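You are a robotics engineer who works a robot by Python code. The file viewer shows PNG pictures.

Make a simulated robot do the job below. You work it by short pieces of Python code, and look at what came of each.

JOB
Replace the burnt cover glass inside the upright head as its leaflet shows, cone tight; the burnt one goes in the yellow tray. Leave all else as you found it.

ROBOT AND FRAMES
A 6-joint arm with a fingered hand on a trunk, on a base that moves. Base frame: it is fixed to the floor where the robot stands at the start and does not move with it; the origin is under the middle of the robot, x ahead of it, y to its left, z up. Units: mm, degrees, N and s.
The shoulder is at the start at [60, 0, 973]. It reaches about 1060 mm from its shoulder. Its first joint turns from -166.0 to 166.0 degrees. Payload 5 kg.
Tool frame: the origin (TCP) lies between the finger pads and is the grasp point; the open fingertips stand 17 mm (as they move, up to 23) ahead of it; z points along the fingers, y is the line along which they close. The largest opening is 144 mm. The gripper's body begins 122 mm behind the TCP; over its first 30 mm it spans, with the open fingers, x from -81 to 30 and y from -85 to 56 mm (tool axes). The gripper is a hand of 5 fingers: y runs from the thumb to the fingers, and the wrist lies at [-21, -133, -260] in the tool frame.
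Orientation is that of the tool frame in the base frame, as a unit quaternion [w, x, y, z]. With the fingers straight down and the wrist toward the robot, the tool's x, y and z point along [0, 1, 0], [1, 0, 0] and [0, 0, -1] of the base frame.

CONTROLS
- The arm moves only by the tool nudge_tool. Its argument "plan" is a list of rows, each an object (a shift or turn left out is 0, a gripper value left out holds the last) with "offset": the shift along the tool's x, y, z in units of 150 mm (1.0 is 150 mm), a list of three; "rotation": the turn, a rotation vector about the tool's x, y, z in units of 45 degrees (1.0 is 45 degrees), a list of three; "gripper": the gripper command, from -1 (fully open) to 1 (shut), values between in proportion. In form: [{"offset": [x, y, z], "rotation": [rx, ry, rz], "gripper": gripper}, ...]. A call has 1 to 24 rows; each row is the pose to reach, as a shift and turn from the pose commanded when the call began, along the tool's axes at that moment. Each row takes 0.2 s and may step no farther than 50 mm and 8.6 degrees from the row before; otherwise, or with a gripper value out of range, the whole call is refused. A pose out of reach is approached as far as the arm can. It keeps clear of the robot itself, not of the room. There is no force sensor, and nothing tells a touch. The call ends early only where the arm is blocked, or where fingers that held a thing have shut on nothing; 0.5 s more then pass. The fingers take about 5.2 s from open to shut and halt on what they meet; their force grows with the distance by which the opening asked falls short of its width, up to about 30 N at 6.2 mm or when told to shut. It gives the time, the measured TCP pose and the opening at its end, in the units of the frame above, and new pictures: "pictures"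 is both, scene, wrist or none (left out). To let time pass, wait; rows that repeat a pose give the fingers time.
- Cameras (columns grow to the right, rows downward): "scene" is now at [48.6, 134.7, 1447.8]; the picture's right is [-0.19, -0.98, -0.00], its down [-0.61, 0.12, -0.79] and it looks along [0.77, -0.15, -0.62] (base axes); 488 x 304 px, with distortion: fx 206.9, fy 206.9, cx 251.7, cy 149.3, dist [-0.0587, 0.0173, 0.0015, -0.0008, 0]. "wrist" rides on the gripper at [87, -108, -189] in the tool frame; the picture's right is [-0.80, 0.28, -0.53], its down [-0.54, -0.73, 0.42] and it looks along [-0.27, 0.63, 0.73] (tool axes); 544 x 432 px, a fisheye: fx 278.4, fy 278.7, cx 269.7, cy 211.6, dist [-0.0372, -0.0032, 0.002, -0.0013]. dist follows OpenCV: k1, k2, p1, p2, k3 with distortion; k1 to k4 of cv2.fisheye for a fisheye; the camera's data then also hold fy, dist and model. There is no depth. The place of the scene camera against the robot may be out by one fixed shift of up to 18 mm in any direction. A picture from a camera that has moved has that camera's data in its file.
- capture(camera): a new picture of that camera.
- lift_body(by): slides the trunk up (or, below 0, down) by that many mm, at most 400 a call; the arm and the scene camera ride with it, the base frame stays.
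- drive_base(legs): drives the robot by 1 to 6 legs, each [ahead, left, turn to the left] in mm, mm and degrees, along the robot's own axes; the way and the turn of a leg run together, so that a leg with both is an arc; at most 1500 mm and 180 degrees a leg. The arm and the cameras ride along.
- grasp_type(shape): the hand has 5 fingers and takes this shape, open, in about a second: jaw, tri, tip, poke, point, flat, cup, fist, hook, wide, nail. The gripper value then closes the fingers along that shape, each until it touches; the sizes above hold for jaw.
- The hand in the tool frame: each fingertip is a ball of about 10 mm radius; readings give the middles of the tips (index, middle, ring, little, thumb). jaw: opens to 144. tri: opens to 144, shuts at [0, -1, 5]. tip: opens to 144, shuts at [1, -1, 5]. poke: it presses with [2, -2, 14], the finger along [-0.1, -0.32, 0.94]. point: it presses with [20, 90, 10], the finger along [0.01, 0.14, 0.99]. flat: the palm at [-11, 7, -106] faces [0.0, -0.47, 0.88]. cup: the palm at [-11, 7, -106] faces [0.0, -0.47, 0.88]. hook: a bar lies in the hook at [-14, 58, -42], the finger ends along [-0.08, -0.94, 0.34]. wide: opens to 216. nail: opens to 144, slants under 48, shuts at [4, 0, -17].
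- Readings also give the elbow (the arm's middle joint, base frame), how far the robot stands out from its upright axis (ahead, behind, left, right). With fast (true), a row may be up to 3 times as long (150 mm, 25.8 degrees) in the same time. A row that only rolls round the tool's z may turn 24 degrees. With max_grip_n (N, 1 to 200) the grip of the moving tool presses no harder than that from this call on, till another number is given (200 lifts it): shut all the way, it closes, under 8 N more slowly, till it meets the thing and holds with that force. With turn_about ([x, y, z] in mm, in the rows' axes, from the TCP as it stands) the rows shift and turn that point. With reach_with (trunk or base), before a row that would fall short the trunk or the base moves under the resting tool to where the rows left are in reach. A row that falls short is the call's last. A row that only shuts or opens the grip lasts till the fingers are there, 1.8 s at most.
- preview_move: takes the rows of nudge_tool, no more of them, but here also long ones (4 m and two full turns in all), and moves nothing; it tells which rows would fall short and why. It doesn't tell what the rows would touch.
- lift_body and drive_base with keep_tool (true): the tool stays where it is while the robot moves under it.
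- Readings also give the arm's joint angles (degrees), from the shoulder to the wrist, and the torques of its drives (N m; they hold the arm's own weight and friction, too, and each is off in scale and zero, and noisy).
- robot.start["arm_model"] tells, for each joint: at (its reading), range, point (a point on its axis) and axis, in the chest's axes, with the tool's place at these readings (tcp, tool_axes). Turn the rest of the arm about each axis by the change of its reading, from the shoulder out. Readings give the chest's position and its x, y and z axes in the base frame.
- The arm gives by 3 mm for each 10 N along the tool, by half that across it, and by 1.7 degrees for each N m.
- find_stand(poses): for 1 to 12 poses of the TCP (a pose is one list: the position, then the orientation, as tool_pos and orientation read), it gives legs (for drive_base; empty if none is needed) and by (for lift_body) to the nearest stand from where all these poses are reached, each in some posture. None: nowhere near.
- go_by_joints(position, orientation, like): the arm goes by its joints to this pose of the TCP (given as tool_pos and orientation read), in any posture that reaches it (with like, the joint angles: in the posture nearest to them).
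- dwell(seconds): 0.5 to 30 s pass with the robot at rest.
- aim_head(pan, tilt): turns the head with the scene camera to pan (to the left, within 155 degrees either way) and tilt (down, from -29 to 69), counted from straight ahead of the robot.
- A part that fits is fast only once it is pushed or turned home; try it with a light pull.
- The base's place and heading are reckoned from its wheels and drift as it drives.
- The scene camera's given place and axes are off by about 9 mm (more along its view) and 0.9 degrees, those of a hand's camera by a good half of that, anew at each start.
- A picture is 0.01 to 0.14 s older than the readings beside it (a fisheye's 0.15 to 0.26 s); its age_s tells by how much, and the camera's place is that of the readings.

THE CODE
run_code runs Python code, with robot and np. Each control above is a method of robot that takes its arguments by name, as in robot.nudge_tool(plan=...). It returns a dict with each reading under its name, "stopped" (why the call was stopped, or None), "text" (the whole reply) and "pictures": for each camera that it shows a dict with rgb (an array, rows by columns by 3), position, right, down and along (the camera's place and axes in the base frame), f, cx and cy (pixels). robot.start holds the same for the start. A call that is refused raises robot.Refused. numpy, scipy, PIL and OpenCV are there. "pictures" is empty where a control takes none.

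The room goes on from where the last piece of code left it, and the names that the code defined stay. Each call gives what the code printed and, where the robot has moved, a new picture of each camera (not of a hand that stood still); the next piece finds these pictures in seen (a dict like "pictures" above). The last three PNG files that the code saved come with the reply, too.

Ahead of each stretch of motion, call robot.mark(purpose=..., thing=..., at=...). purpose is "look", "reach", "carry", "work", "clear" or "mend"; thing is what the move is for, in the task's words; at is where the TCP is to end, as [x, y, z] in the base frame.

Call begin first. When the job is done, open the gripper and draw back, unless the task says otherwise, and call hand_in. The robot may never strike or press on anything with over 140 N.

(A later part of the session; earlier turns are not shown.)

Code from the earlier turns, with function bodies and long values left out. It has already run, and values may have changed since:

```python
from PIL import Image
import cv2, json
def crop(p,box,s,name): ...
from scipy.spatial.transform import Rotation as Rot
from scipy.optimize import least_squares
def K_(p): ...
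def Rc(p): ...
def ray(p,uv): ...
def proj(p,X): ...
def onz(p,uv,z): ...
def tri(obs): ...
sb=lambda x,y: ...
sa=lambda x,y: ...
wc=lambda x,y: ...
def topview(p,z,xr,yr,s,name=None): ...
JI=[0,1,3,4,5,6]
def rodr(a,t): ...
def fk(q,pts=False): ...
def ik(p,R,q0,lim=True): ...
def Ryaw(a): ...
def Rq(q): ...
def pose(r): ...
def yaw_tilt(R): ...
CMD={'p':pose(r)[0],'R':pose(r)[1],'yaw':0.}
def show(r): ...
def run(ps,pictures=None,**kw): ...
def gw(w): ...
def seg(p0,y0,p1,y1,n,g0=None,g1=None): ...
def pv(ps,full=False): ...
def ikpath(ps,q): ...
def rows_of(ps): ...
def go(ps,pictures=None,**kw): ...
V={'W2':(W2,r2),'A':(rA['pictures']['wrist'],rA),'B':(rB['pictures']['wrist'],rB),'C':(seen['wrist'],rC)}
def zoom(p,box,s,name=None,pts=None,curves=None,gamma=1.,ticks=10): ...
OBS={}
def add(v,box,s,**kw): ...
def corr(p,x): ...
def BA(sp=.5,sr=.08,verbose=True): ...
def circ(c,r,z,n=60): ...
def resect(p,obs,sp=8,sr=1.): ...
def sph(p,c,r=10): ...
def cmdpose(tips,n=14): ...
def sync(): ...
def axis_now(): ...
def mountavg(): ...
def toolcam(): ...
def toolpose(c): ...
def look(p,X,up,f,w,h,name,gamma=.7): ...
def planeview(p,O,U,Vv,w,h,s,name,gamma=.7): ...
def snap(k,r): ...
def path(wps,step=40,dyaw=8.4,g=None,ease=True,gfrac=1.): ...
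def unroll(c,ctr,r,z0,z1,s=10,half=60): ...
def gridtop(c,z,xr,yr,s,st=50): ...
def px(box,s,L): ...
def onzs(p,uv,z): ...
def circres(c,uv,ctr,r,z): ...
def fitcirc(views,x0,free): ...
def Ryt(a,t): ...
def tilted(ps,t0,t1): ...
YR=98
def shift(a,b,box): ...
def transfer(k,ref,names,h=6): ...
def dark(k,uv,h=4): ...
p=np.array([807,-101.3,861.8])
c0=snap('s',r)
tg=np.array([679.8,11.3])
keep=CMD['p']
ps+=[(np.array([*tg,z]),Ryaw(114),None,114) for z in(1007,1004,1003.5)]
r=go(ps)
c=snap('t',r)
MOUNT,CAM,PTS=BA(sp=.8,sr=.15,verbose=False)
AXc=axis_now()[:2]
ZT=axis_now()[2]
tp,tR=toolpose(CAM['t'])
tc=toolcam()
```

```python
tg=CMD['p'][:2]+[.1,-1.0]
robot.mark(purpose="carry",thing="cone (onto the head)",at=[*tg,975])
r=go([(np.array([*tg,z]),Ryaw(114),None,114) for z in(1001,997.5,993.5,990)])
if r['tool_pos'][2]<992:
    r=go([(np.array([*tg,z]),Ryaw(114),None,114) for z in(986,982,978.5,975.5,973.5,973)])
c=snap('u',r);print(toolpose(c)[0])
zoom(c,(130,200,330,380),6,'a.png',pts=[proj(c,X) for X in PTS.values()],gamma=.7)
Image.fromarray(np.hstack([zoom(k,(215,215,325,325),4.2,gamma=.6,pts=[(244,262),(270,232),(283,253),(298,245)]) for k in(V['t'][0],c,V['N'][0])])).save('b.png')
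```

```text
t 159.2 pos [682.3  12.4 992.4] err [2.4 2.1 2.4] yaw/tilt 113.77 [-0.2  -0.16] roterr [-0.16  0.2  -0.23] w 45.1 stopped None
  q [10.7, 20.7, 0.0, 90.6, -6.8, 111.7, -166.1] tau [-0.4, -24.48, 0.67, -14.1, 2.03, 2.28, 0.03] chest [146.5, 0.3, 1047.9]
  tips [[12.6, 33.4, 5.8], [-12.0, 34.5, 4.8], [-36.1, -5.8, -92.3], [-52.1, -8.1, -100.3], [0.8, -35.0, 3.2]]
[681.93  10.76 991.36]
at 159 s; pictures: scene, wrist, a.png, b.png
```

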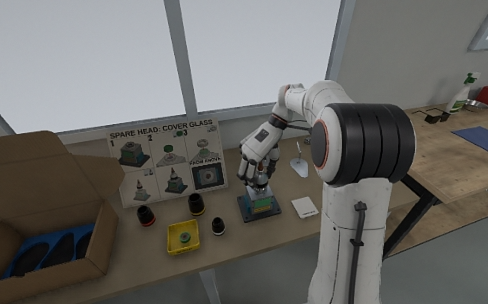

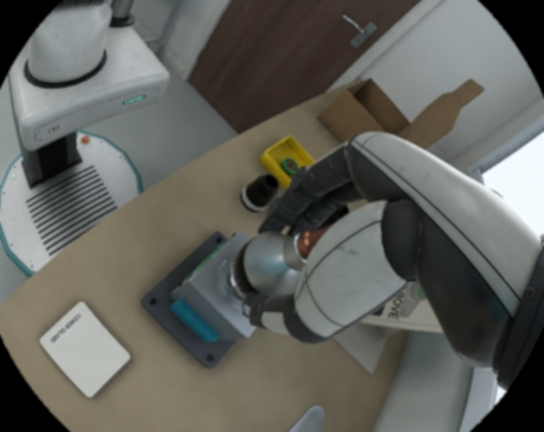

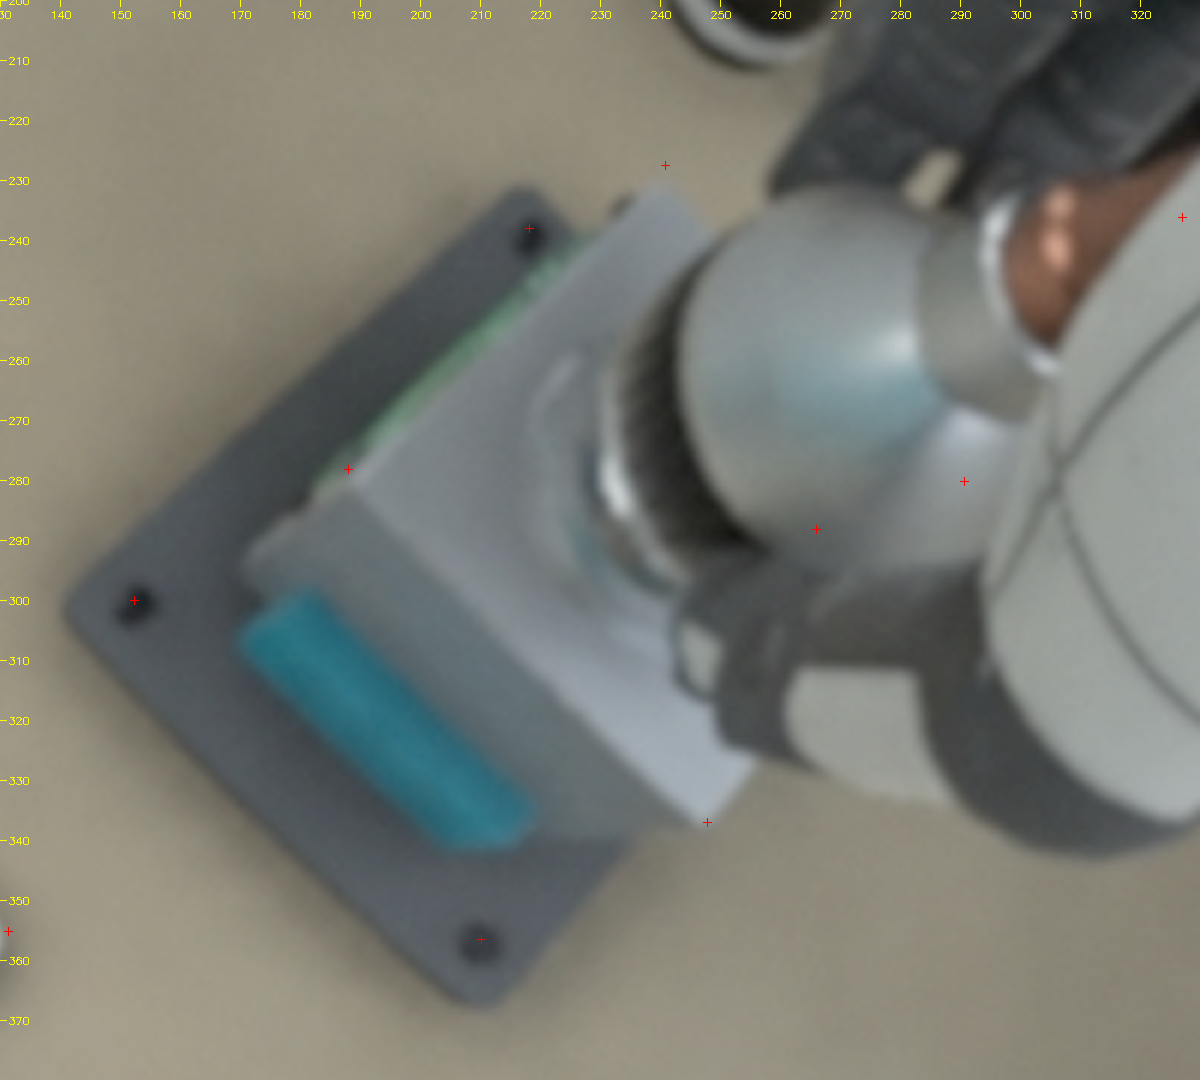

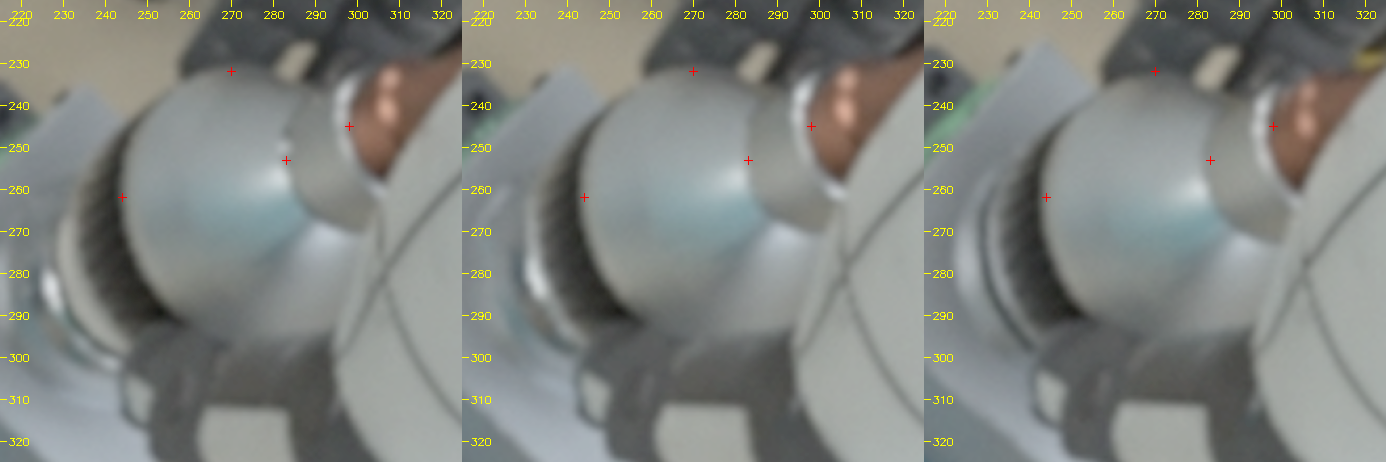

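```python
r=go([(np.array([*tg,z]),Ryaw(114),None,114) for z in(986,982,978.5,975.5,973.3,973)])
c=snap('v',r);print(toolpose(c)[0])
zoom(c,(130,200,330,380),6,'a.png',pts=[proj(c,X) for X in PTS.values()],gamma=.7)
Image.fromarray(np.hstack([zoom(k,(215,215,325,325),4.2,gamma=.6,pts=[(244,262),(270,232),(283,253),(298,245)]) for k in(V['u'][0],c,V['N'][0])])).save('b.png')
```

```text
t 160.7 pos [680.   11.4 976.3] err [0.1 1.1 3.3] yaw/tilt 113.77 [-0.11 -0.02] roterr [-0.02  0.11 -0.23] w 45.6 stopped None
  q [10.7, 21.5, 0.0, 91.8, -5.4, 109.2, -165.8] tau [-0.22, -20.45, 0.55, -11.55, 0.63, 0.91, -0.07] chest [146.8, 0.1, 1048.3]
  tips [[12.6, 33.4, 5.8], [-12.6, 33.9, 5.3], [-36.1, -5.8, -92.3], [-52.1, -8.1, -100.3], [0.1, -35.5, 4.3]]
[681.3   12.08 976.48]
at 161 s; pictures: scene, wrist, a.png, b.png
```

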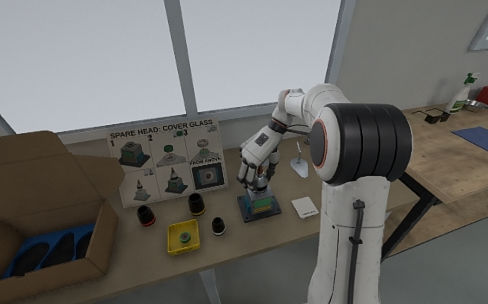

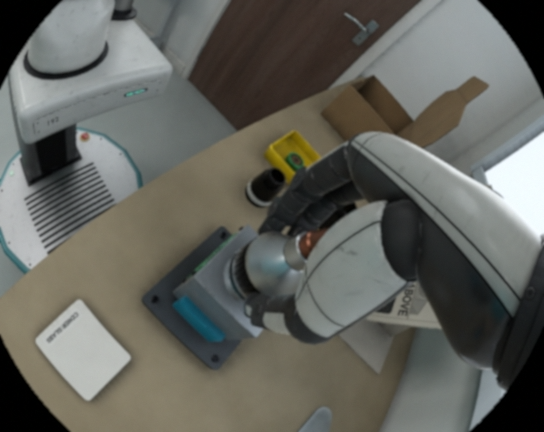

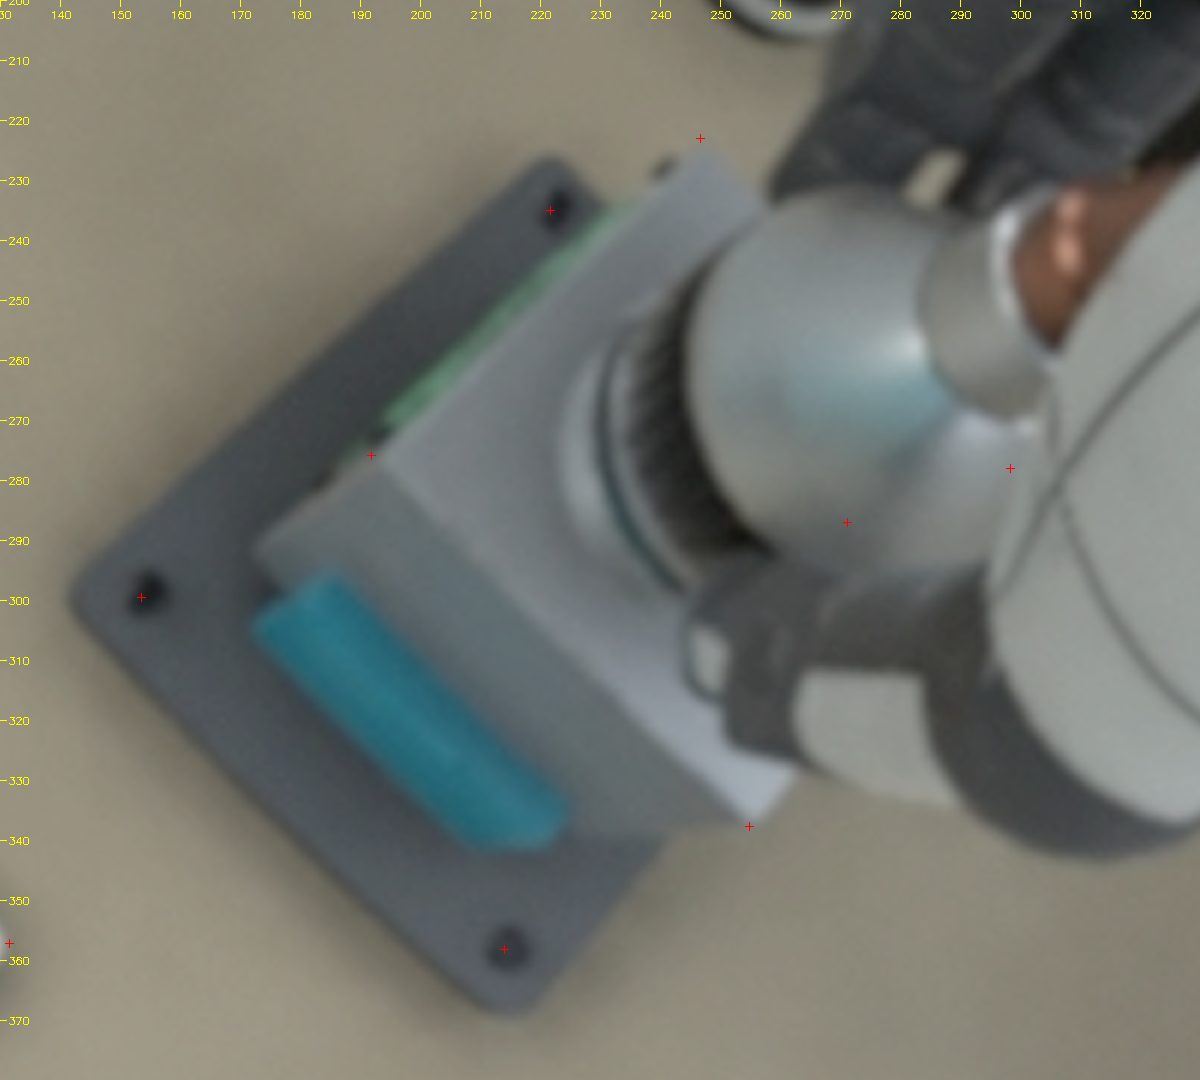

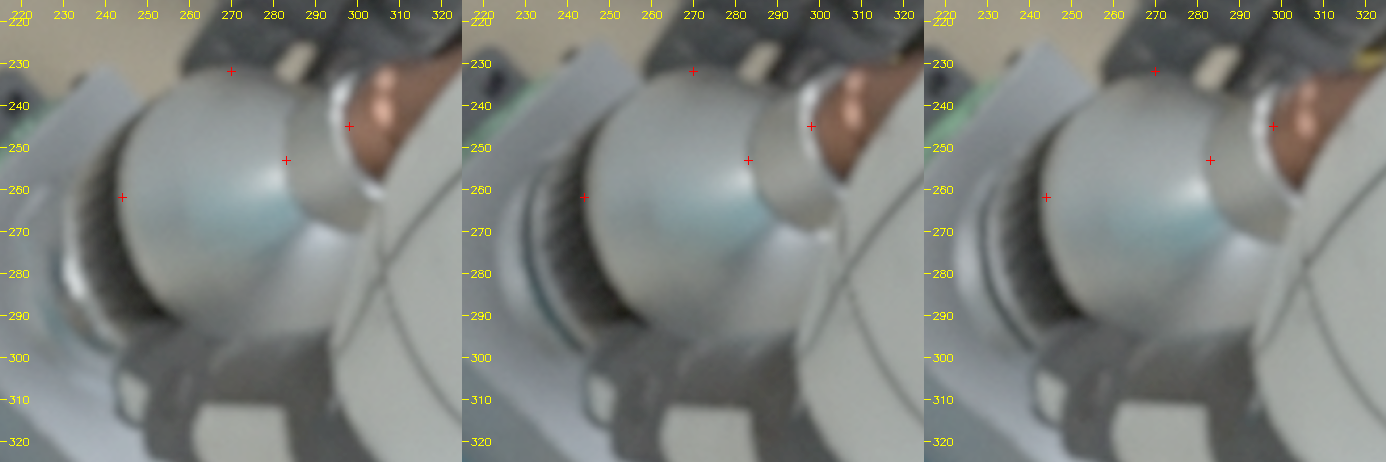

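```python
robot.mark(purpose="work",thing="cone (screw it on)",at=[681.8,13.2,974])
r=go(path([[680.4,11.7,972.8,50],[681.3,12.8,972.3,-60]],ease=False))
r=go(path([[681.8,13.2,972,-214]]))
c=snap('w',r);print(toolpose(c)[0])
zoom(c,(130,200,330,380),6,'a.png',pts=[proj(c,X) for X in PTS.values()],gamma=.7)
Image.fromarray(np.hstack([zoom(k,(215,215,325,325),4.2,gamma=.6,pts=[(244,262),(270,232),(283,253),(298,245)]) for k in(V['v'][0],c,V['F'][0])])).save('b.png')
```

```text
t 165.3 pos [682.   13.5 975.3] err [0.7 0.7 3. ] yaw/tilt -60.09 [ 0.25 -0.05] roterr [-0.05 -0.25 -0.09] w 45.6 stopped None
  q [-16.6, -1.4, 0.0, 120.8, -62.3, 69.4, 80.3] tau [-1.22, -13.97, 0.7, -13.82, -1.4, -0.8, 0.04] chest [147.2, 0.2, 1048.0]
  tips [[12.6, 33.4, 5.8], [-12.6, 33.9, 5.3], [-36.1, -5.8, -92.3], [-52.1, -8.1, -100.3], [-2.0, -35.3, 3.9]]
t 169.5 pos [681.5  12.2 974.8] err [-0.3 -1.   2.8] yaw/tilt 146.21 [-0.09 -0.31] roterr [-0.31  0.09  0.21] w 45.5 stopped None
  q [4.2, 28.4, 0.0, 81.9, -28.4, 128.4, 162.7] tau [-2.31, -23.78, 0.55, -12.71, 2.25, 2.38, -0.24] chest [146.7, -0.1, 1047.9]
  tips [[12.1, 33.1, 6.8], [-11.2, 33.0, 5.4], [-36.1, -5.8, -92.3], [-52.1, -8.1, -100.3], [1.8, -34.9, 3.5]]
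[681.16  13.64 974.28]
at 170 s; pictures: scene, wrist, a.png, b.png
```

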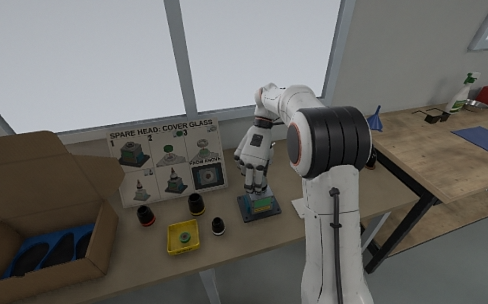

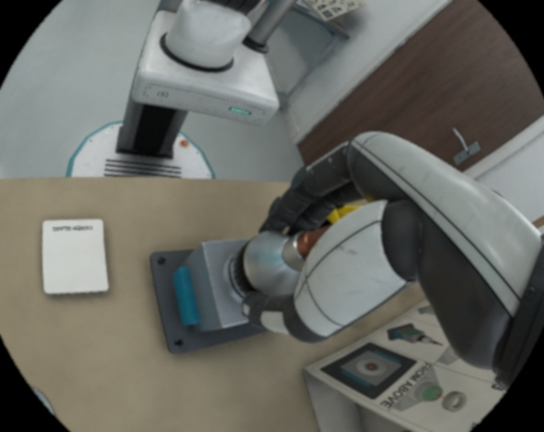

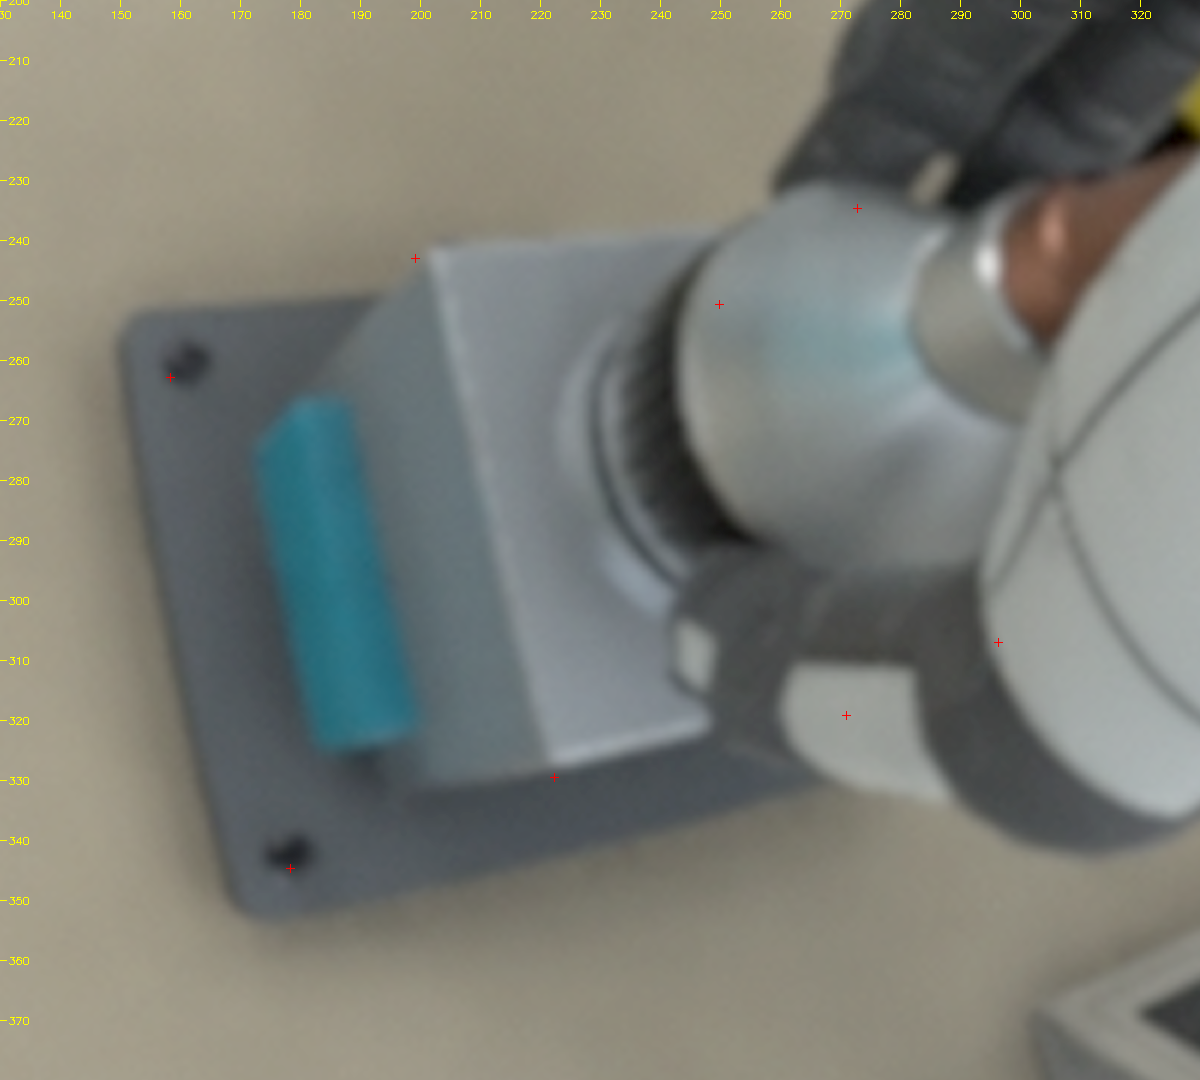

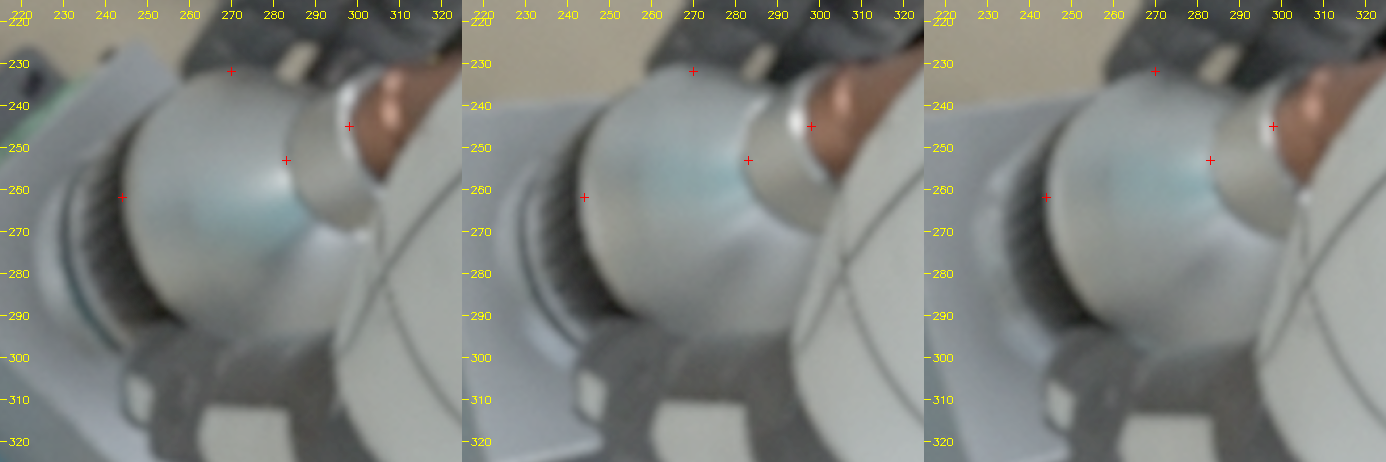

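```python
def rewind(p1,a1,n):
    p0=CMD['p'].copy();a0=CMD['yaw'];p1=np.array(p1,float)
    robot.mark(purpose="reach",thing="cone (new grip to screw further)",at=p1.tolist())
    pm=np.array([680.6,12.2,p1[2]])
    ps=[(p0,Ryaw(a0),gw(70),a0),(pm,Ryaw(a0+8),None,a0+8)]+[(pm,Ryaw(a),None,a) for a in np.linspace(a0+8,a1-6,n+1)[1:]]+[(p1,Ryaw(a1),None,a1),(p1,Ryaw(a1),1,a1)]
    return go(ps)
r=rewind([680.5,11.3,974],114,16)
robot.mark(purpose="work",thing="cone (screw it on)",at=[681.3,13,972])
r=go(path([[680.7,11.9,973,50],[680.8,12.4,972.2,-60]],ease=False))
r=go(path([[681.3,13.0,971.3,-214]]))
c=snap('x',r);print(toolpose(c)[0])
Image.fromarray(np.hstack([zoom(k,(215,215,325,325),4.2,gamma=.6,pts=[(244,262),(270,232),(283,253),(298,245)]) for k in(V['w'][0],c,V['F'][0])])).save('b.png')
```

```text
t 177.4 pos [682.7  11.4 973. ] err [ 2.2  0.1 -1. ] yaw/tilt 114.13 [ 0.02 -0.11] roterr [-0.11 -0.02  0.13] w 45.7 stopped None
  q [10.6, 21.6, 0.0, 92.0, -5.2, 108.8, -165.9] tau [-1.03, -24.69, 0.65, -13.34, 1.96, 2.39, 0.05] chest [147.0, 0.1, 1047.9]
  tips [[13.0, 32.8, 5.4], [-11.2, 33.0, 5.4], [-34.7, -9.2, -87.4], [-51.7, -10.0, -95.0], [0.4, -34.8, 4.4]]
t 182.1 pos [680.4  12.4 972.6] err [-0.4  0.   0.4] yaw/tilt -60.34 [0.08 0.14] roterr [ 0.14 -0.08 -0.34] w 45.4 stopped None
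  q [-16.5, -1.3, 0.0, 121.0, -62.0, 69.1, 80.5] tau [-2.09, -16.45, 0.68, -16.23, -1.66, -0.67, 0.07] chest [146.4, 0.3, 1047.9]
  tips [[11.5, 33.5, 6.1], [-12.5, 32.4, 4.4], [-36.4, -6.6, -93.0], [-52.6, -6.8, -99.8], [0.5, -34.3, 4.4]]
t 186.3 pos [682.1  12.4 970.9] err [ 0.8 -0.6 -0.4] yaw/tilt 145.54 [-0.56 -0.17] roterr [-0.17  0.56 -0.46] w 44.9 stopped None
  q [4.4, 28.6, 0.0, 82.1, -27.8, 127.9, 163.3] tau [-2.11, -24.85, 0.67, -12.73, 2.06, 2.31, -0.2] chest [146.8, -0.1, 1048.0]
  tips [[11.5, 33.5, 6.1], [-11.3, 32.6, 5.1], [-36.4, -6.6, -93.0], [-52.6, -6.8, -99.8], [0.2, -36.3, 4.2]]
[681.61  12.26 971.32]
at 186 s; pictures: scene, wrist, b.png
```

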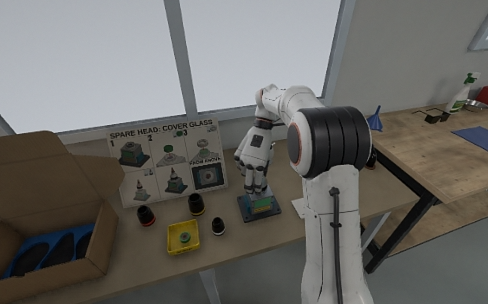

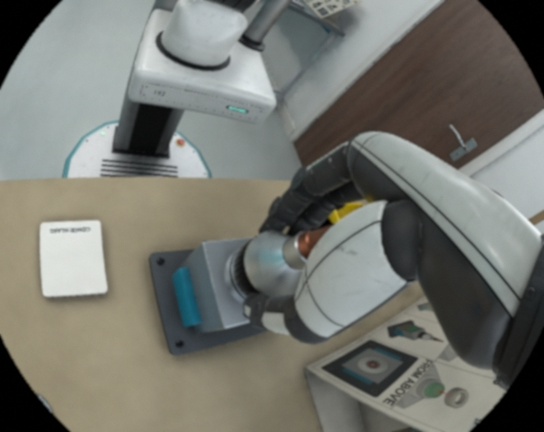

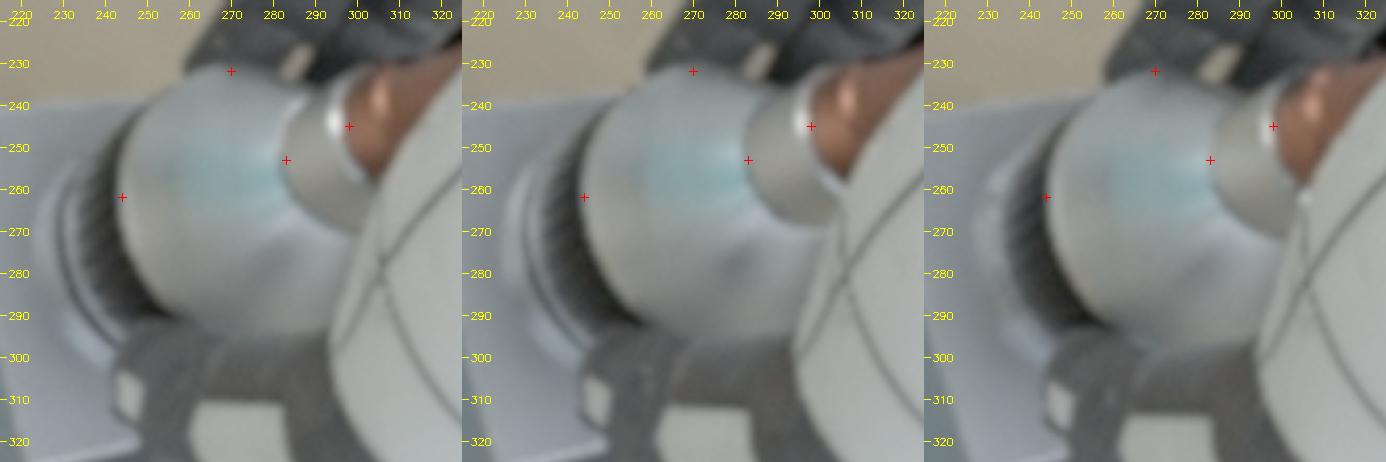

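```python
r=rewind([680.0,11.3,972.3],114,16)
robot.mark(purpose="work",thing="cone (screw it on)",at=[681,13,970])
r=go(path([[680.5,11.9,971.5,50],[680.8,12.4,970.8,-60]],ease=False))
for a,z in((-165,970.2),(-214,969.8)):
    r=go(path([[681.0,13.0,z,a]]))
    lag=Rot.from_matrix(pose(r)[1]@CMD['R'].T).as_rotvec(degrees=True)[2]
    if lag>.9:break
c=snap('y',r);print(toolpose(c)[0])
Image.fromarray(np.hstack([zoom(k,(215,215,325,325),4.2,gamma=.6,pts=[(244,262),(270,232),(283,253),(298,245)]) for k in(V['x'][0],c,V['F'][0])])).save('b.png')
```

```text
t 194.1 pos [681.6  13.3 972.2] err [ 1.6  2.  -0.1] yaw/tilt 113.9 [-0.16  0.2 ] roterr [ 0.2   0.16 -0.1 ] w 46.3 stopped None
  q [10.7, 21.6, 0.0, 92.2, -4.9, 108.6, -165.8] tau [-0.93, -24.71, 0.57, -13.56, 1.96, 2.33, 0.01] chest [146.9, 0.0, 1047.9]
  tips [[12.3, 33.6, 5.4], [-11.9, 33.5, 5.9], [-34.9, -10.7, -87.4], [-51.4, -10.5, -95.0], [-0.1, -35.3, 3.7]]
t 198.9 pos [681.8  13.2 972. ] err [1.  0.8 1.2] yaw/tilt -59.87 [ 0.39 -0.13] roterr [-0.13 -0.39  0.13] w 46.0 stopped None
  q [-16.7, -1.4, 0.0, 121.4, -62.4, 68.7, 81.1] tau [-1.79, -14.82, 0.65, -14.39, -0.87, -0.12, -0.07] chest [146.4, 0.2, 1048.0]
  tips [[12.8, 32.4, 6.0], [-11.9, 33.5, 5.9], [-36.6, -5.7, -93.4], [-53.6, -7.4, -99.9], [0.8, -35.0, 4.2]]
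t 201.9 pos [682.3  12.7 969.8] err [ 1.3 -0.3 -0.4] yaw/tilt -165.05 [-0.21 -0.27] roterr [-0.27  0.21 -0.05] w 46.0 stopped None
  q [-6.4, 28.9, 0.0, 81.7, -55.6, 134.7, 121.7] tau [-3.44, -24.53, 0.61, -12.11, 1.68, 2.37, -0.31] chest [147.0, -0.1, 1048.0]
  tips [[12.2, 32.6, 6.0], [-11.9, 33.5, 5.9], [-36.6, -5.7, -93.4], [-53.6, -7.4, -99.9], [0.8, -35.0, 4.2]]
t 204.0 pos [681.7  11.6 970.9] err [ 0.7 -1.4  1.1] yaw/tilt 145.95 [-0.56 -0.17] roterr [-0.17  0.56 -0.05] w 45.6 stopped None
  q [4.4, 28.7, 0.0, 82.1, -28.1, 128.0, 162.9] tau [-3.41, -26.14, 0.68, -13.79, 2.76, 2.75, -0.25] chest [146.9, -0.2, 1047.9]
  tips [[13.6, 32.5, 6.0], [-11.9, 33.5, 5.9], [-36.6, -5.7, -93.4], [-53.6, -7.4, -99.9], [-1.6, -35.8, 4.0]]
[681.52  12.61 969.78]
at 204 s; pictures: scene, wrist, b.png
```

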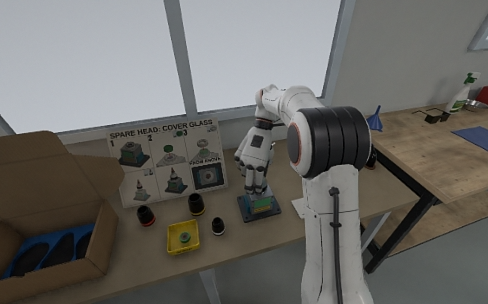

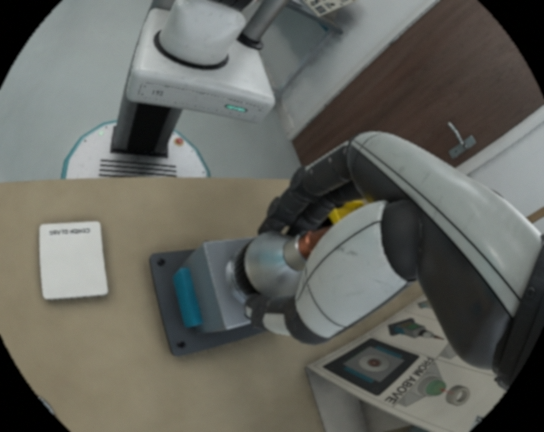

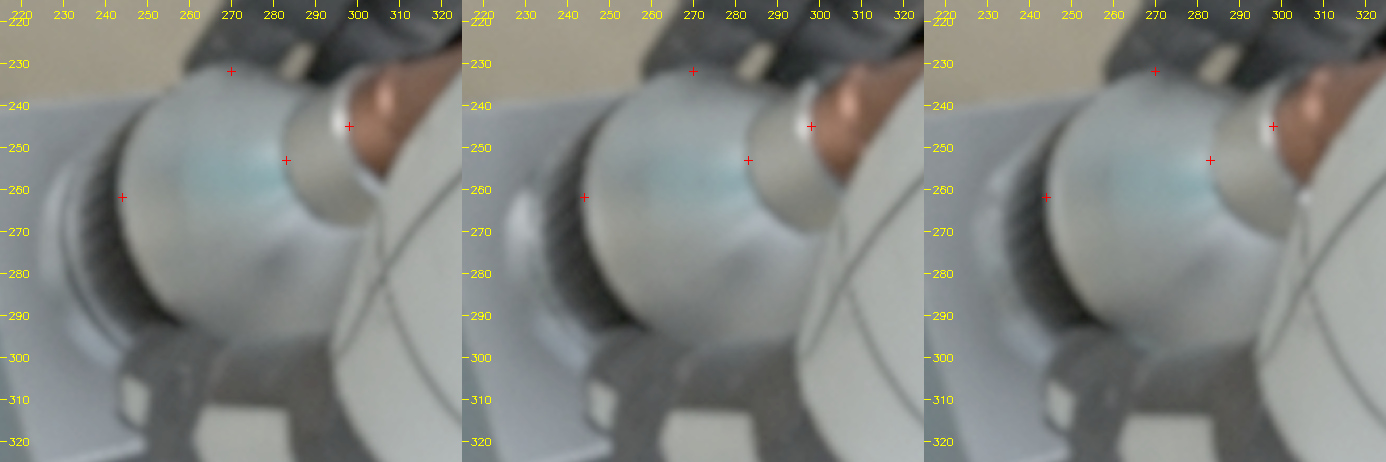

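```python
r=rewind([680.4,12.3,970.3],-55,8)
robot.mark(purpose="work",thing="cone (tighten it)",at=[680.5,12.8,969.8])
def wrench(r,r0=None):
    q=r['joint angles'];pp,RR,L,A=fk(q,True);J=np.r_[np.cross(A,pp-L).T/1000,A.T]
    return np.linalg.solve(J.T,np.array(r['joint torques'])[JI])
SN=[]
for a in(-85,-115,-135,-147,-159,-171,-183):
    r=go(path([[680.4,12.7,969.9,a]],dyaw=7.5))
    lag=Rot.from_matrix(pose(r)[1]@CMD['R'].T).as_rotvec(degrees=True)[2]
    T=np.array(r['fingertips']);tw=np.degrees(((T[0,0]+T[1,0])/2-T[4,0])/68)
    print('   lag',round(lag,2),'finger twist',round(tw,1),'wrench',wrench(r));SN.append(snap('z%d'%a,r))
    if lag>.9 or tw>3.5:break
c=SN[-1]
zoom(c,(130,200,330,380),6,'a.png',pts=[proj(c,X) for X in PTS.values()],gamma=.7)
```

```text
t 209.3 pos [680.5  12.9 970.8] err [0.1 0.6 0.5] yaw/tilt -55.2 [-0.14  0.08] roterr [ 0.07  0.14 -0.2 ] w 46.6 stopped None
  q [-15.9, -2.8, 0.0, 122.9, -61.3, 65.0, 77.7] tau [-0.87, -16.13, 0.52, -16.1, -1.81, -0.46, -0.06] chest [146.3, 0.3, 1047.9]
  tips [[12.6, 33.9, 6.5], [-13.1, 33.5, 4.6], [-35.1, -9.4, -86.7], [-51.0, -10.0, -95.2], [-0.1, -35.3, 4.0]]
t 210.8 pos [681.3  14.1 971.3] err [0.9 1.4 1.4] yaw/tilt -85.19 [ 0.   -0.11] roterr [-0.11 -0.   -0.19] w 45.6 stopped None
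  q [-18.0, 7.7, 0.0, 110.9, -63.7, 89.3, 91.5] tau [-0.55, -17.98, 0.69, -13.06, -1.46, 0.29, -0.06] chest [146.6, 0.4, 1048.0]
  tips [[12.6, 33.9, 6.5], [-12.6, 34.0, 6.3], [-35.3, -6.1, -92.7], [-53.0, -7.1, -99.7], [-0.1, -35.3, 4.0]]
   lag -0.19 finger twist 0.1 wrench [-4.91 -0.02 38.35  3.18  0.09  0.5 ]
t 212.2 pos [681.6  13.  971.2] err [1.2 0.3 1.3] yaw/tilt -115.07 [ 0.09 -0.14] roterr [-0.14 -0.09 -0.07] w 45.6 stopped None
  q [-15.5, 17.8, 0.0, 97.8, -62.9, 110.2, 101.3] tau [0.17, -21.01, 0.64, -13.24, -1.67, 0.01, 0.1] chest [146.4, 0.3, 1048.9]
  tips [[12.6, 33.9, 6.5], [-13.7, 33.9, 5.3], [-35.3, -6.1, -92.7], [-53.0, -7.1, -99.7], [-0.1, -35.3, 4.0]]
   lag -0.07 finger twist -0.4 wrench [-6.01 -2.35 39.1   3.74 -2.55  0.88]
t 213.4 pos [681.7  13.2 971.2] err [1.3 0.5 1.3] yaw/tilt -134.92 [-0.15 -0.06] roterr [-0.06  0.15  0.08] w 45.5 stopped None
  q [-12.3, 23.3, 0.0, 90.0, -61.4, 122.4, 107.6] tau [-0.97, -23.73, 0.59, -13.61, -0.67, 0.53, -0.01] chest [146.8, 0.2, 1048.8]
  tips [[11.5, 35.0, 6.1], [-12.7, 34.4, 5.7], [-35.3, -6.1, -92.7], [-53.0, -7.1, -99.7], [1.4, -34.6, 3.8]]
   lag 0.08 finger twist -1.7 wrench [-9.43 -0.17 41.27  3.5  -4.54  0.94]
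t 214.2 pos [681.7  13.3 971.3] err [1.3 0.6 1.4] yaw/tilt -146.82 [-0.21 -0.15] roterr [-0.15  0.21  0.18] w 45.1 stopped None
  q [-10.2, 26.0, 0.0, 86.0, -60.1, 128.7, 112.2] tau [-0.48, -24.9, 0.66, -12.97, -0.65, 1.24, 0.02] chest [146.3, 0.6, 1047.6]
  tips [[11.5, 35.0, 6.1], [-12.7, 32.9, 5.4], [-35.3, -6.1, -92.7], [-53.0, -7.1, -99.7], [1.4, -34.6, 3.8]]
   lag 0.18 finger twist -1.7 wrench [-12.31  -0.93  43.29   2.92  -5.07   0.77]
t 215.1 pos [682.   13.1 971.2] err [1.6 0.4 1.3] yaw/tilt -158.97 [-0.16 -0.03] roterr [-0.03  0.16  0.03] w 45.2 stopped None
  q [-7.6, 28.1, 0.0, 82.8, -57.4, 133.3, 118.0] tau [-0.4, -25.71, 0.57, -12.88, -0.62, 1.3, 0.04] chest [146.3, 0.7, 1047.6]
  tips [[11.5, 35.0, 6.1], [-12.7, 32.9, 5.4], [-35.3, -6.1, -92.7], [-53.0, -7.1, -99.7], [1.4, -34.6, 3.8]]
   lag 0.03 finger twist -1.7 wrench [-13.72  -1.05  43.73   2.14  -5.84   0.74]
t 216.0 pos [682.1  12.6 971. ] err [ 1.7 -0.1  1.1] yaw/tilt -170.92 [-0.17  0.15] roterr [0.15 0.17 0.08] w 45.2 stopped None
  q [-5.0, 29.5, 0.0, 80.7, -53.3, 135.9, 125.0] tau [-0.78, -25.12, 0.68, -11.65, -0.09, 1.32, 0.03] chest [146.1, 0.6, 1047.7]
  tips [[11.5, 35.0, 6.1], [-12.7, 32.9, 5.4], [-35.3, -6.1, -92.7], [-53.0, -7.1, -99.7], [1.4, -34.6, 3.8]]
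   lag 0.08 finger twist -1.7 wrench [-17.75  -0.14  40.16   1.34  -7.31   0.64]
t 216.8 pos [682.   14.1 971.1] err [1.6 1.4 1.2] yaw/tilt 177.16 [-0.   -0.16] roterr [-0.16  0.    0.16] w 44.9 stopped None
  q [-2.5, 30.0, 0.0, 79.9, -47.7, 135.9, 134.4] tau [-0.3, -25.62, 0.55, -12.91, 0.32, 1.92, 0.06] chest [146.2, 0.5, 1047.6]
  tips [[12.5, 32.5, 5.4], [-12.7, 32.9, 5.4], [-35.3, -6.1, -92.7], [-53.0, -7.1, -99.7], [-0.2, -35.0, 3.9]]
   lag 0.16 finger twist 0.1 wrench [-12.59   0.11  43.2    0.8   -6.     0.11]
at 217 s; pictures: scene, wrist, a.png
```

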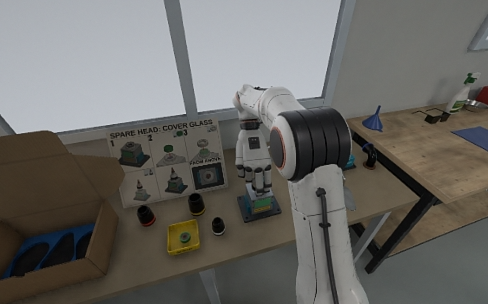

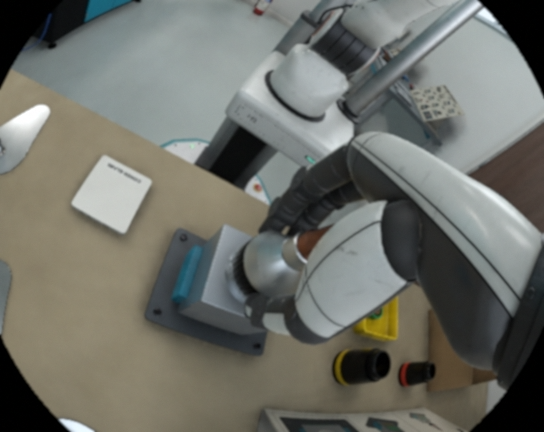

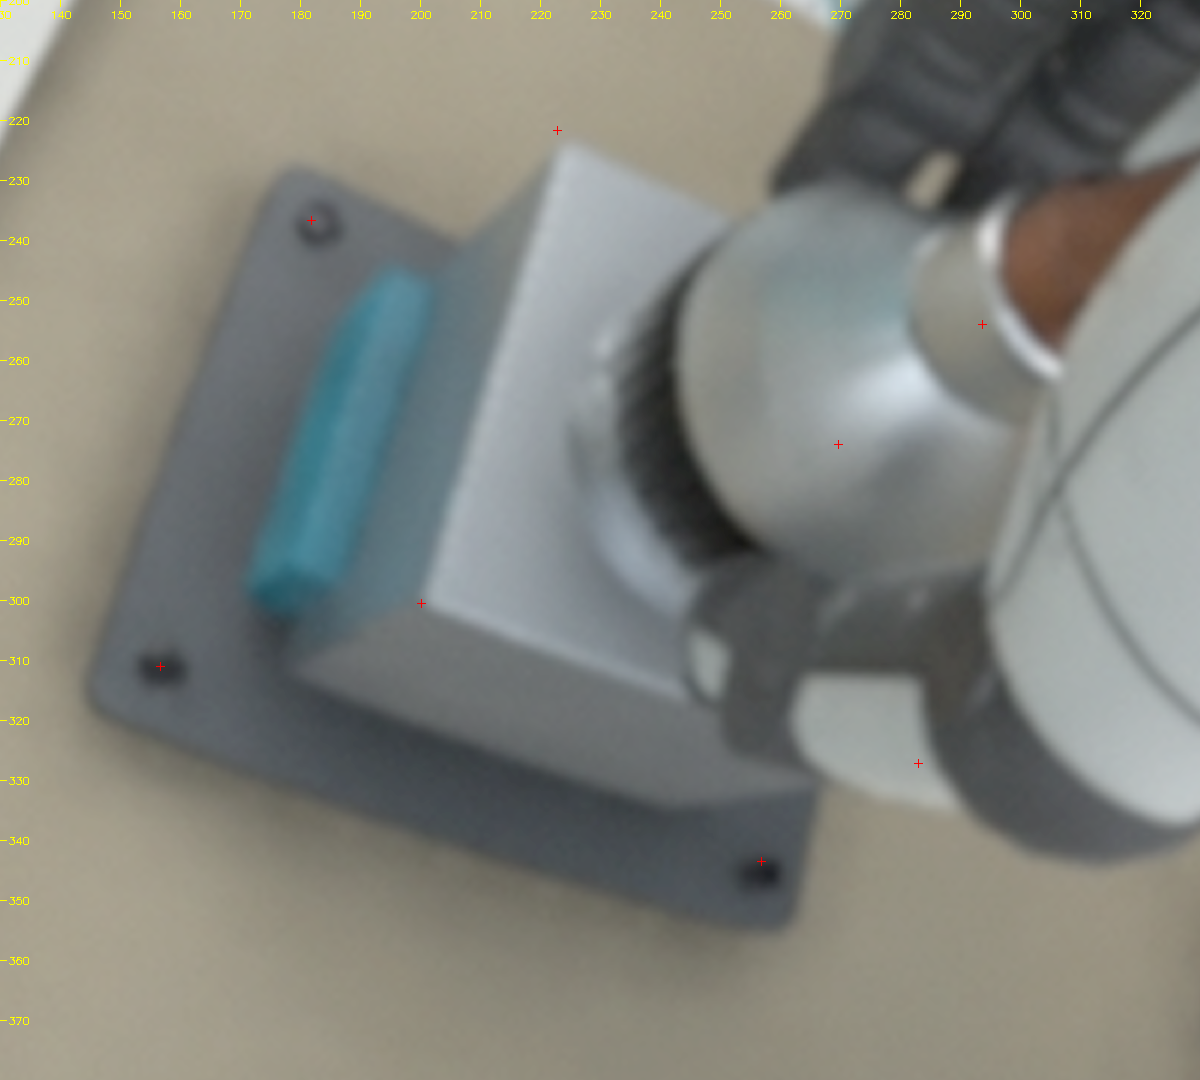

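```python
def intool(p):
    t=dict(toolcam());t['rgb']=p['rgb'];return t
ims=[]
def knurl(p,ctr=np.array([0,.7])):
    im=unroll(intool(p),ctr,27.5,-8,22,half=50);g=im.astype(float).mean(2)[120:210].mean(0)
    g=g-cv2.GaussianBlur(g[None],(0,0),8)[0];g=g[20:140]*np.hanning(120);a=np.arange(20,140)*.5-50
    F=[(abs(np.sum(g*np.exp(-2j*np.pi*a*n/360))),n,np.angle(np.sum(g*np.exp(-2j*np.pi*a*n/360)))) for n in range(30,70)]
    m=max(F);f48=F[18]
    return im,m[1],round(m[0],1),round(np.degrees(f48[2])/48,2)
for k in ['v','w']+['z%d'%a for a in(-85,-115,-135,-147,-159,-171,-183)]:
    im,*o=knurl(V[k][0]);print(k,o,shift(V['z-85'][0],V[k][0],(244,296,290,330)),shift(V['z-85'][0],V[k][0],(243,236,262,290)));ims.append((255*(im[90:240]/255.)**.5).astype(np.uint8))
Image.fromarray(cv2.resize(np.vstack(ims),(1000,900))).save('a.png')
for k in ['z-183','z-135','z-115','y','x','w']:
    cc=corr(V[k][0],MOUNT)
    for n in(['hFR','hBR','hBL'] if k=='z-183' else ['hBR','hBL'] if k[0]=='z' else ['hFR','hBR']):OBS[n][k]=dark(k,proj(cc,PTS[n]),6)
add('z-183',(130,200),6,tFR=(563,138),tBR=(420,605))
for k in 'yxw':transfer(k,'E',['tFR','tBR'],10)
MOUNT2,CAM2,PTS2=BA(sp=.8,sr=.3,verbose=False)
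a0=np.mean([PTS2[n] for n in('tFL','tFR','tBL','tBR')],0)
ims=[]
for k in ['D','E','w','x','y','z-183']:
    im=unroll(CAM2[k],a0[:2],27.5,a0[2]-5,a0[2]+55,half=45);g=im.astype(float).mean(2)[:,30:120].mean(1);d=np.gradient(cv2.GaussianBlur(g[:,None],(0,0),6)[:,0])
    print(k,'band top',55-(100+np.argmin(d[100:280]))/10,toolpose(CAM2[k])[0]);im=(255*(im/255.)**.6).astype(np.uint8).copy();cv2.putText(im,k,(5,20),0,.7,(255,255,0));ims.append(im)
im=np.hstack(ims).copy()
for h in range(0,55,10):cv2.putText(im,str(h),(0,(55-h)*10),0,.4,(255,255,0));im[(55-h)*10,::6]=(255,255,0)
Image.fromarray(im).save('b.png')
```

```text
v [34, np.float64(29.1), np.float64(3.45)] [-0.17 -0.26] [1.15 1.36]
w [32, np.float64(45.3), np.float64(-0.02)] [-1.89 -0.77] [-0.77  0.9 ]
z-85 [36, np.float64(39.0), np.float64(2.58)] [ 0.01 -0.02] [0.1  0.04]
z-115 [37, np.float64(32.8), np.float64(2.33)] [-0.31  0.1 ] [-0.08  0.76]
z-135 [36, np.float64(31.5), np.float64(3.06)] [-0.65  0.05] [-0.05  1.03]
z-147 [35, np.float64(42.3), np.float64(0.28)] [-1.48 -0.36] [-0.87  1.39]
z-159 [36, np.float64(42.3), np.float64(1.0)] [-1.54 -0.3 ] [-0.94  1.5 ]
z-171 [36, np.float64(44.4), np.float64(2.48)] [-0.99  0.33] [-0.76  1.43]
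z-183 [37, np.float64(39.7), np.float64(-2.89)] [-0.31  0.92] [-0.55  1.43]
D band top 34.0 [ 680.26    7.2  1014.22]
E band top 34.3 [679.42   8.68 970.89]
w band top 38.0 [681.71  11.89 974.33]
x band top 36.2 [681.71  11.98 971.65]
y band top 34.5 [681.08  11.57 970.15]
z-183 band top 35.3 [680.9   12.41 970.39]
at 217 s; pictures: a.png, b.png
```

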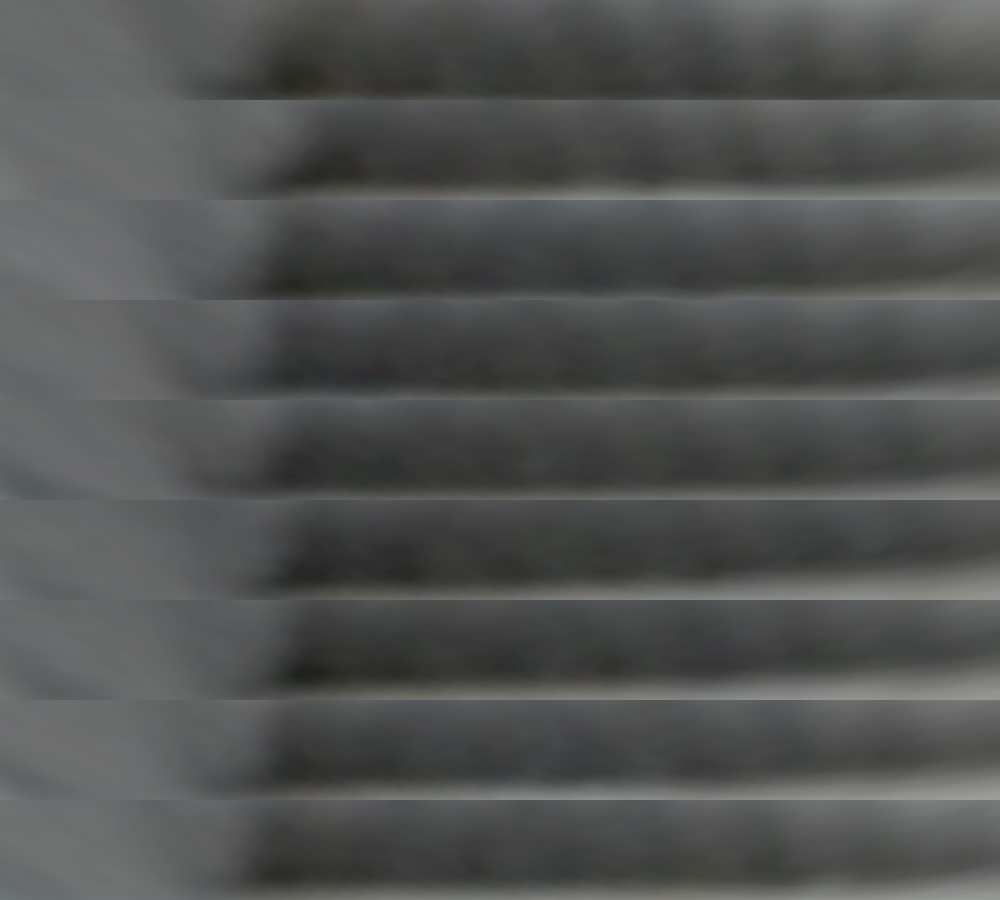

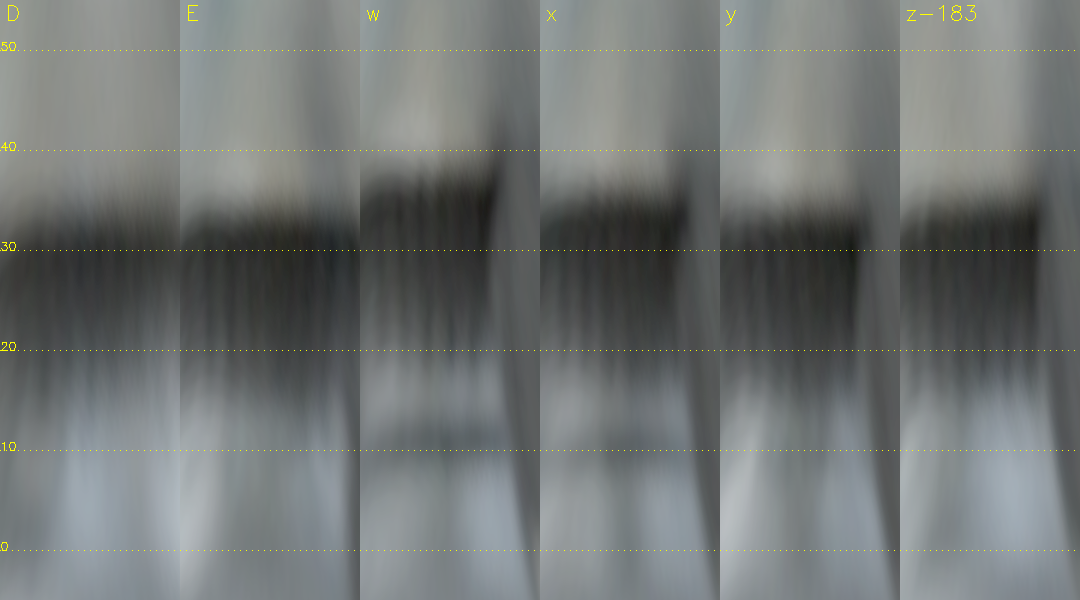

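```python
def knurl(p,n=36):
    t=intool(p);d=t['position'][:2];a0=np.arctan2(d[1],d[0]);aa=np.arange(-18,52,.5);a=a0+np.radians(aa);z=np.arange(0,12,.25)
    A,Z=np.meshgrid(a,z);X=np.c_[27.5*np.cos(A.ravel()),.7+27.5*np.sin(A.ravel()),Z.ravel()]
    uv=proj(t,X).reshape(*A.shape,2).astype(np.float32);im=cv2.remap(p['rgb'].astype(np.float32).mean(2),uv[...,0],uv[...,1],cv2.INTER_CUBIC)
    hp=im-cv2.GaussianBlur(im,(61,1),9);g=hp.mean(0)*np.hanning(len(aa));F=np.sum(g*np.exp(-2j*np.pi*aa*n/360))
    return hp,round(abs(F),1),round(-np.degrees(np.angle(F))/n,2)
ims=[]
for k in ['E','F','G','H','I','s','t','u','v','w','x','y']+['z%d'%a for a in(-85,-115,-135,-147,-159,-171,-183)]:
    im,*o=knurl(V[k][0]);print(k,o,yaw_tilt(pose(V[k][1])[1])[0]);im=cv2.resize(np.clip(128+im*18,0,255).astype(np.uint8),(980,56));cv2.putText(im,k,(5,20),0,.6,255);ims.append(im)
Image.fromarray(np.vstack(ims)).save('a.png')
```

```text
E [np.float64(77.8), np.float64(-2.52)] 144.92
F [np.float64(67.4), np.float64(1.88)] 144.92
G [np.float64(41.2), np.float64(3.47)] -120.27
H [np.float64(36.2), np.float64(1.52)] 59.98
I [np.float64(51.7), np.float64(1.73)] 114.96
s [np.float64(35.5), np.float64(-4.7)] 97.91
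t [np.float64(47.2), np.float64(-4.4)] 113.77
u [np.float64(36.1), np.float64(-2.34)] 113.77
v [np.float64(65.8), np.float64(4.46)] 113.77
w [np.float64(52.2), np.float64(-1.25)] 146.21
x [np.float64(55.8), np.float64(-3.24)] 145.54
y [np.float64(50.4), np.float64(1.35)] 145.95
z-85 [np.float64(27.9), np.float64(2.35)] -85.19
z-115 [np.float64(30.4), np.float64(2.2)] -115.07
z-135 [np.float64(29.9), np.float64(3.54)] -134.92
z-147 [np.float64(32.5), np.float64(-4.42)] -146.82
z-159 [np.float64(37.3), np.float64(-4.89)] -158.97
z-171 [np.float64(37.2), np.float64(3.36)] -170.92
z-183 [np.float64(43.3), np.float64(1.11)] 177.16
at 217 s; pictures: a.png
```

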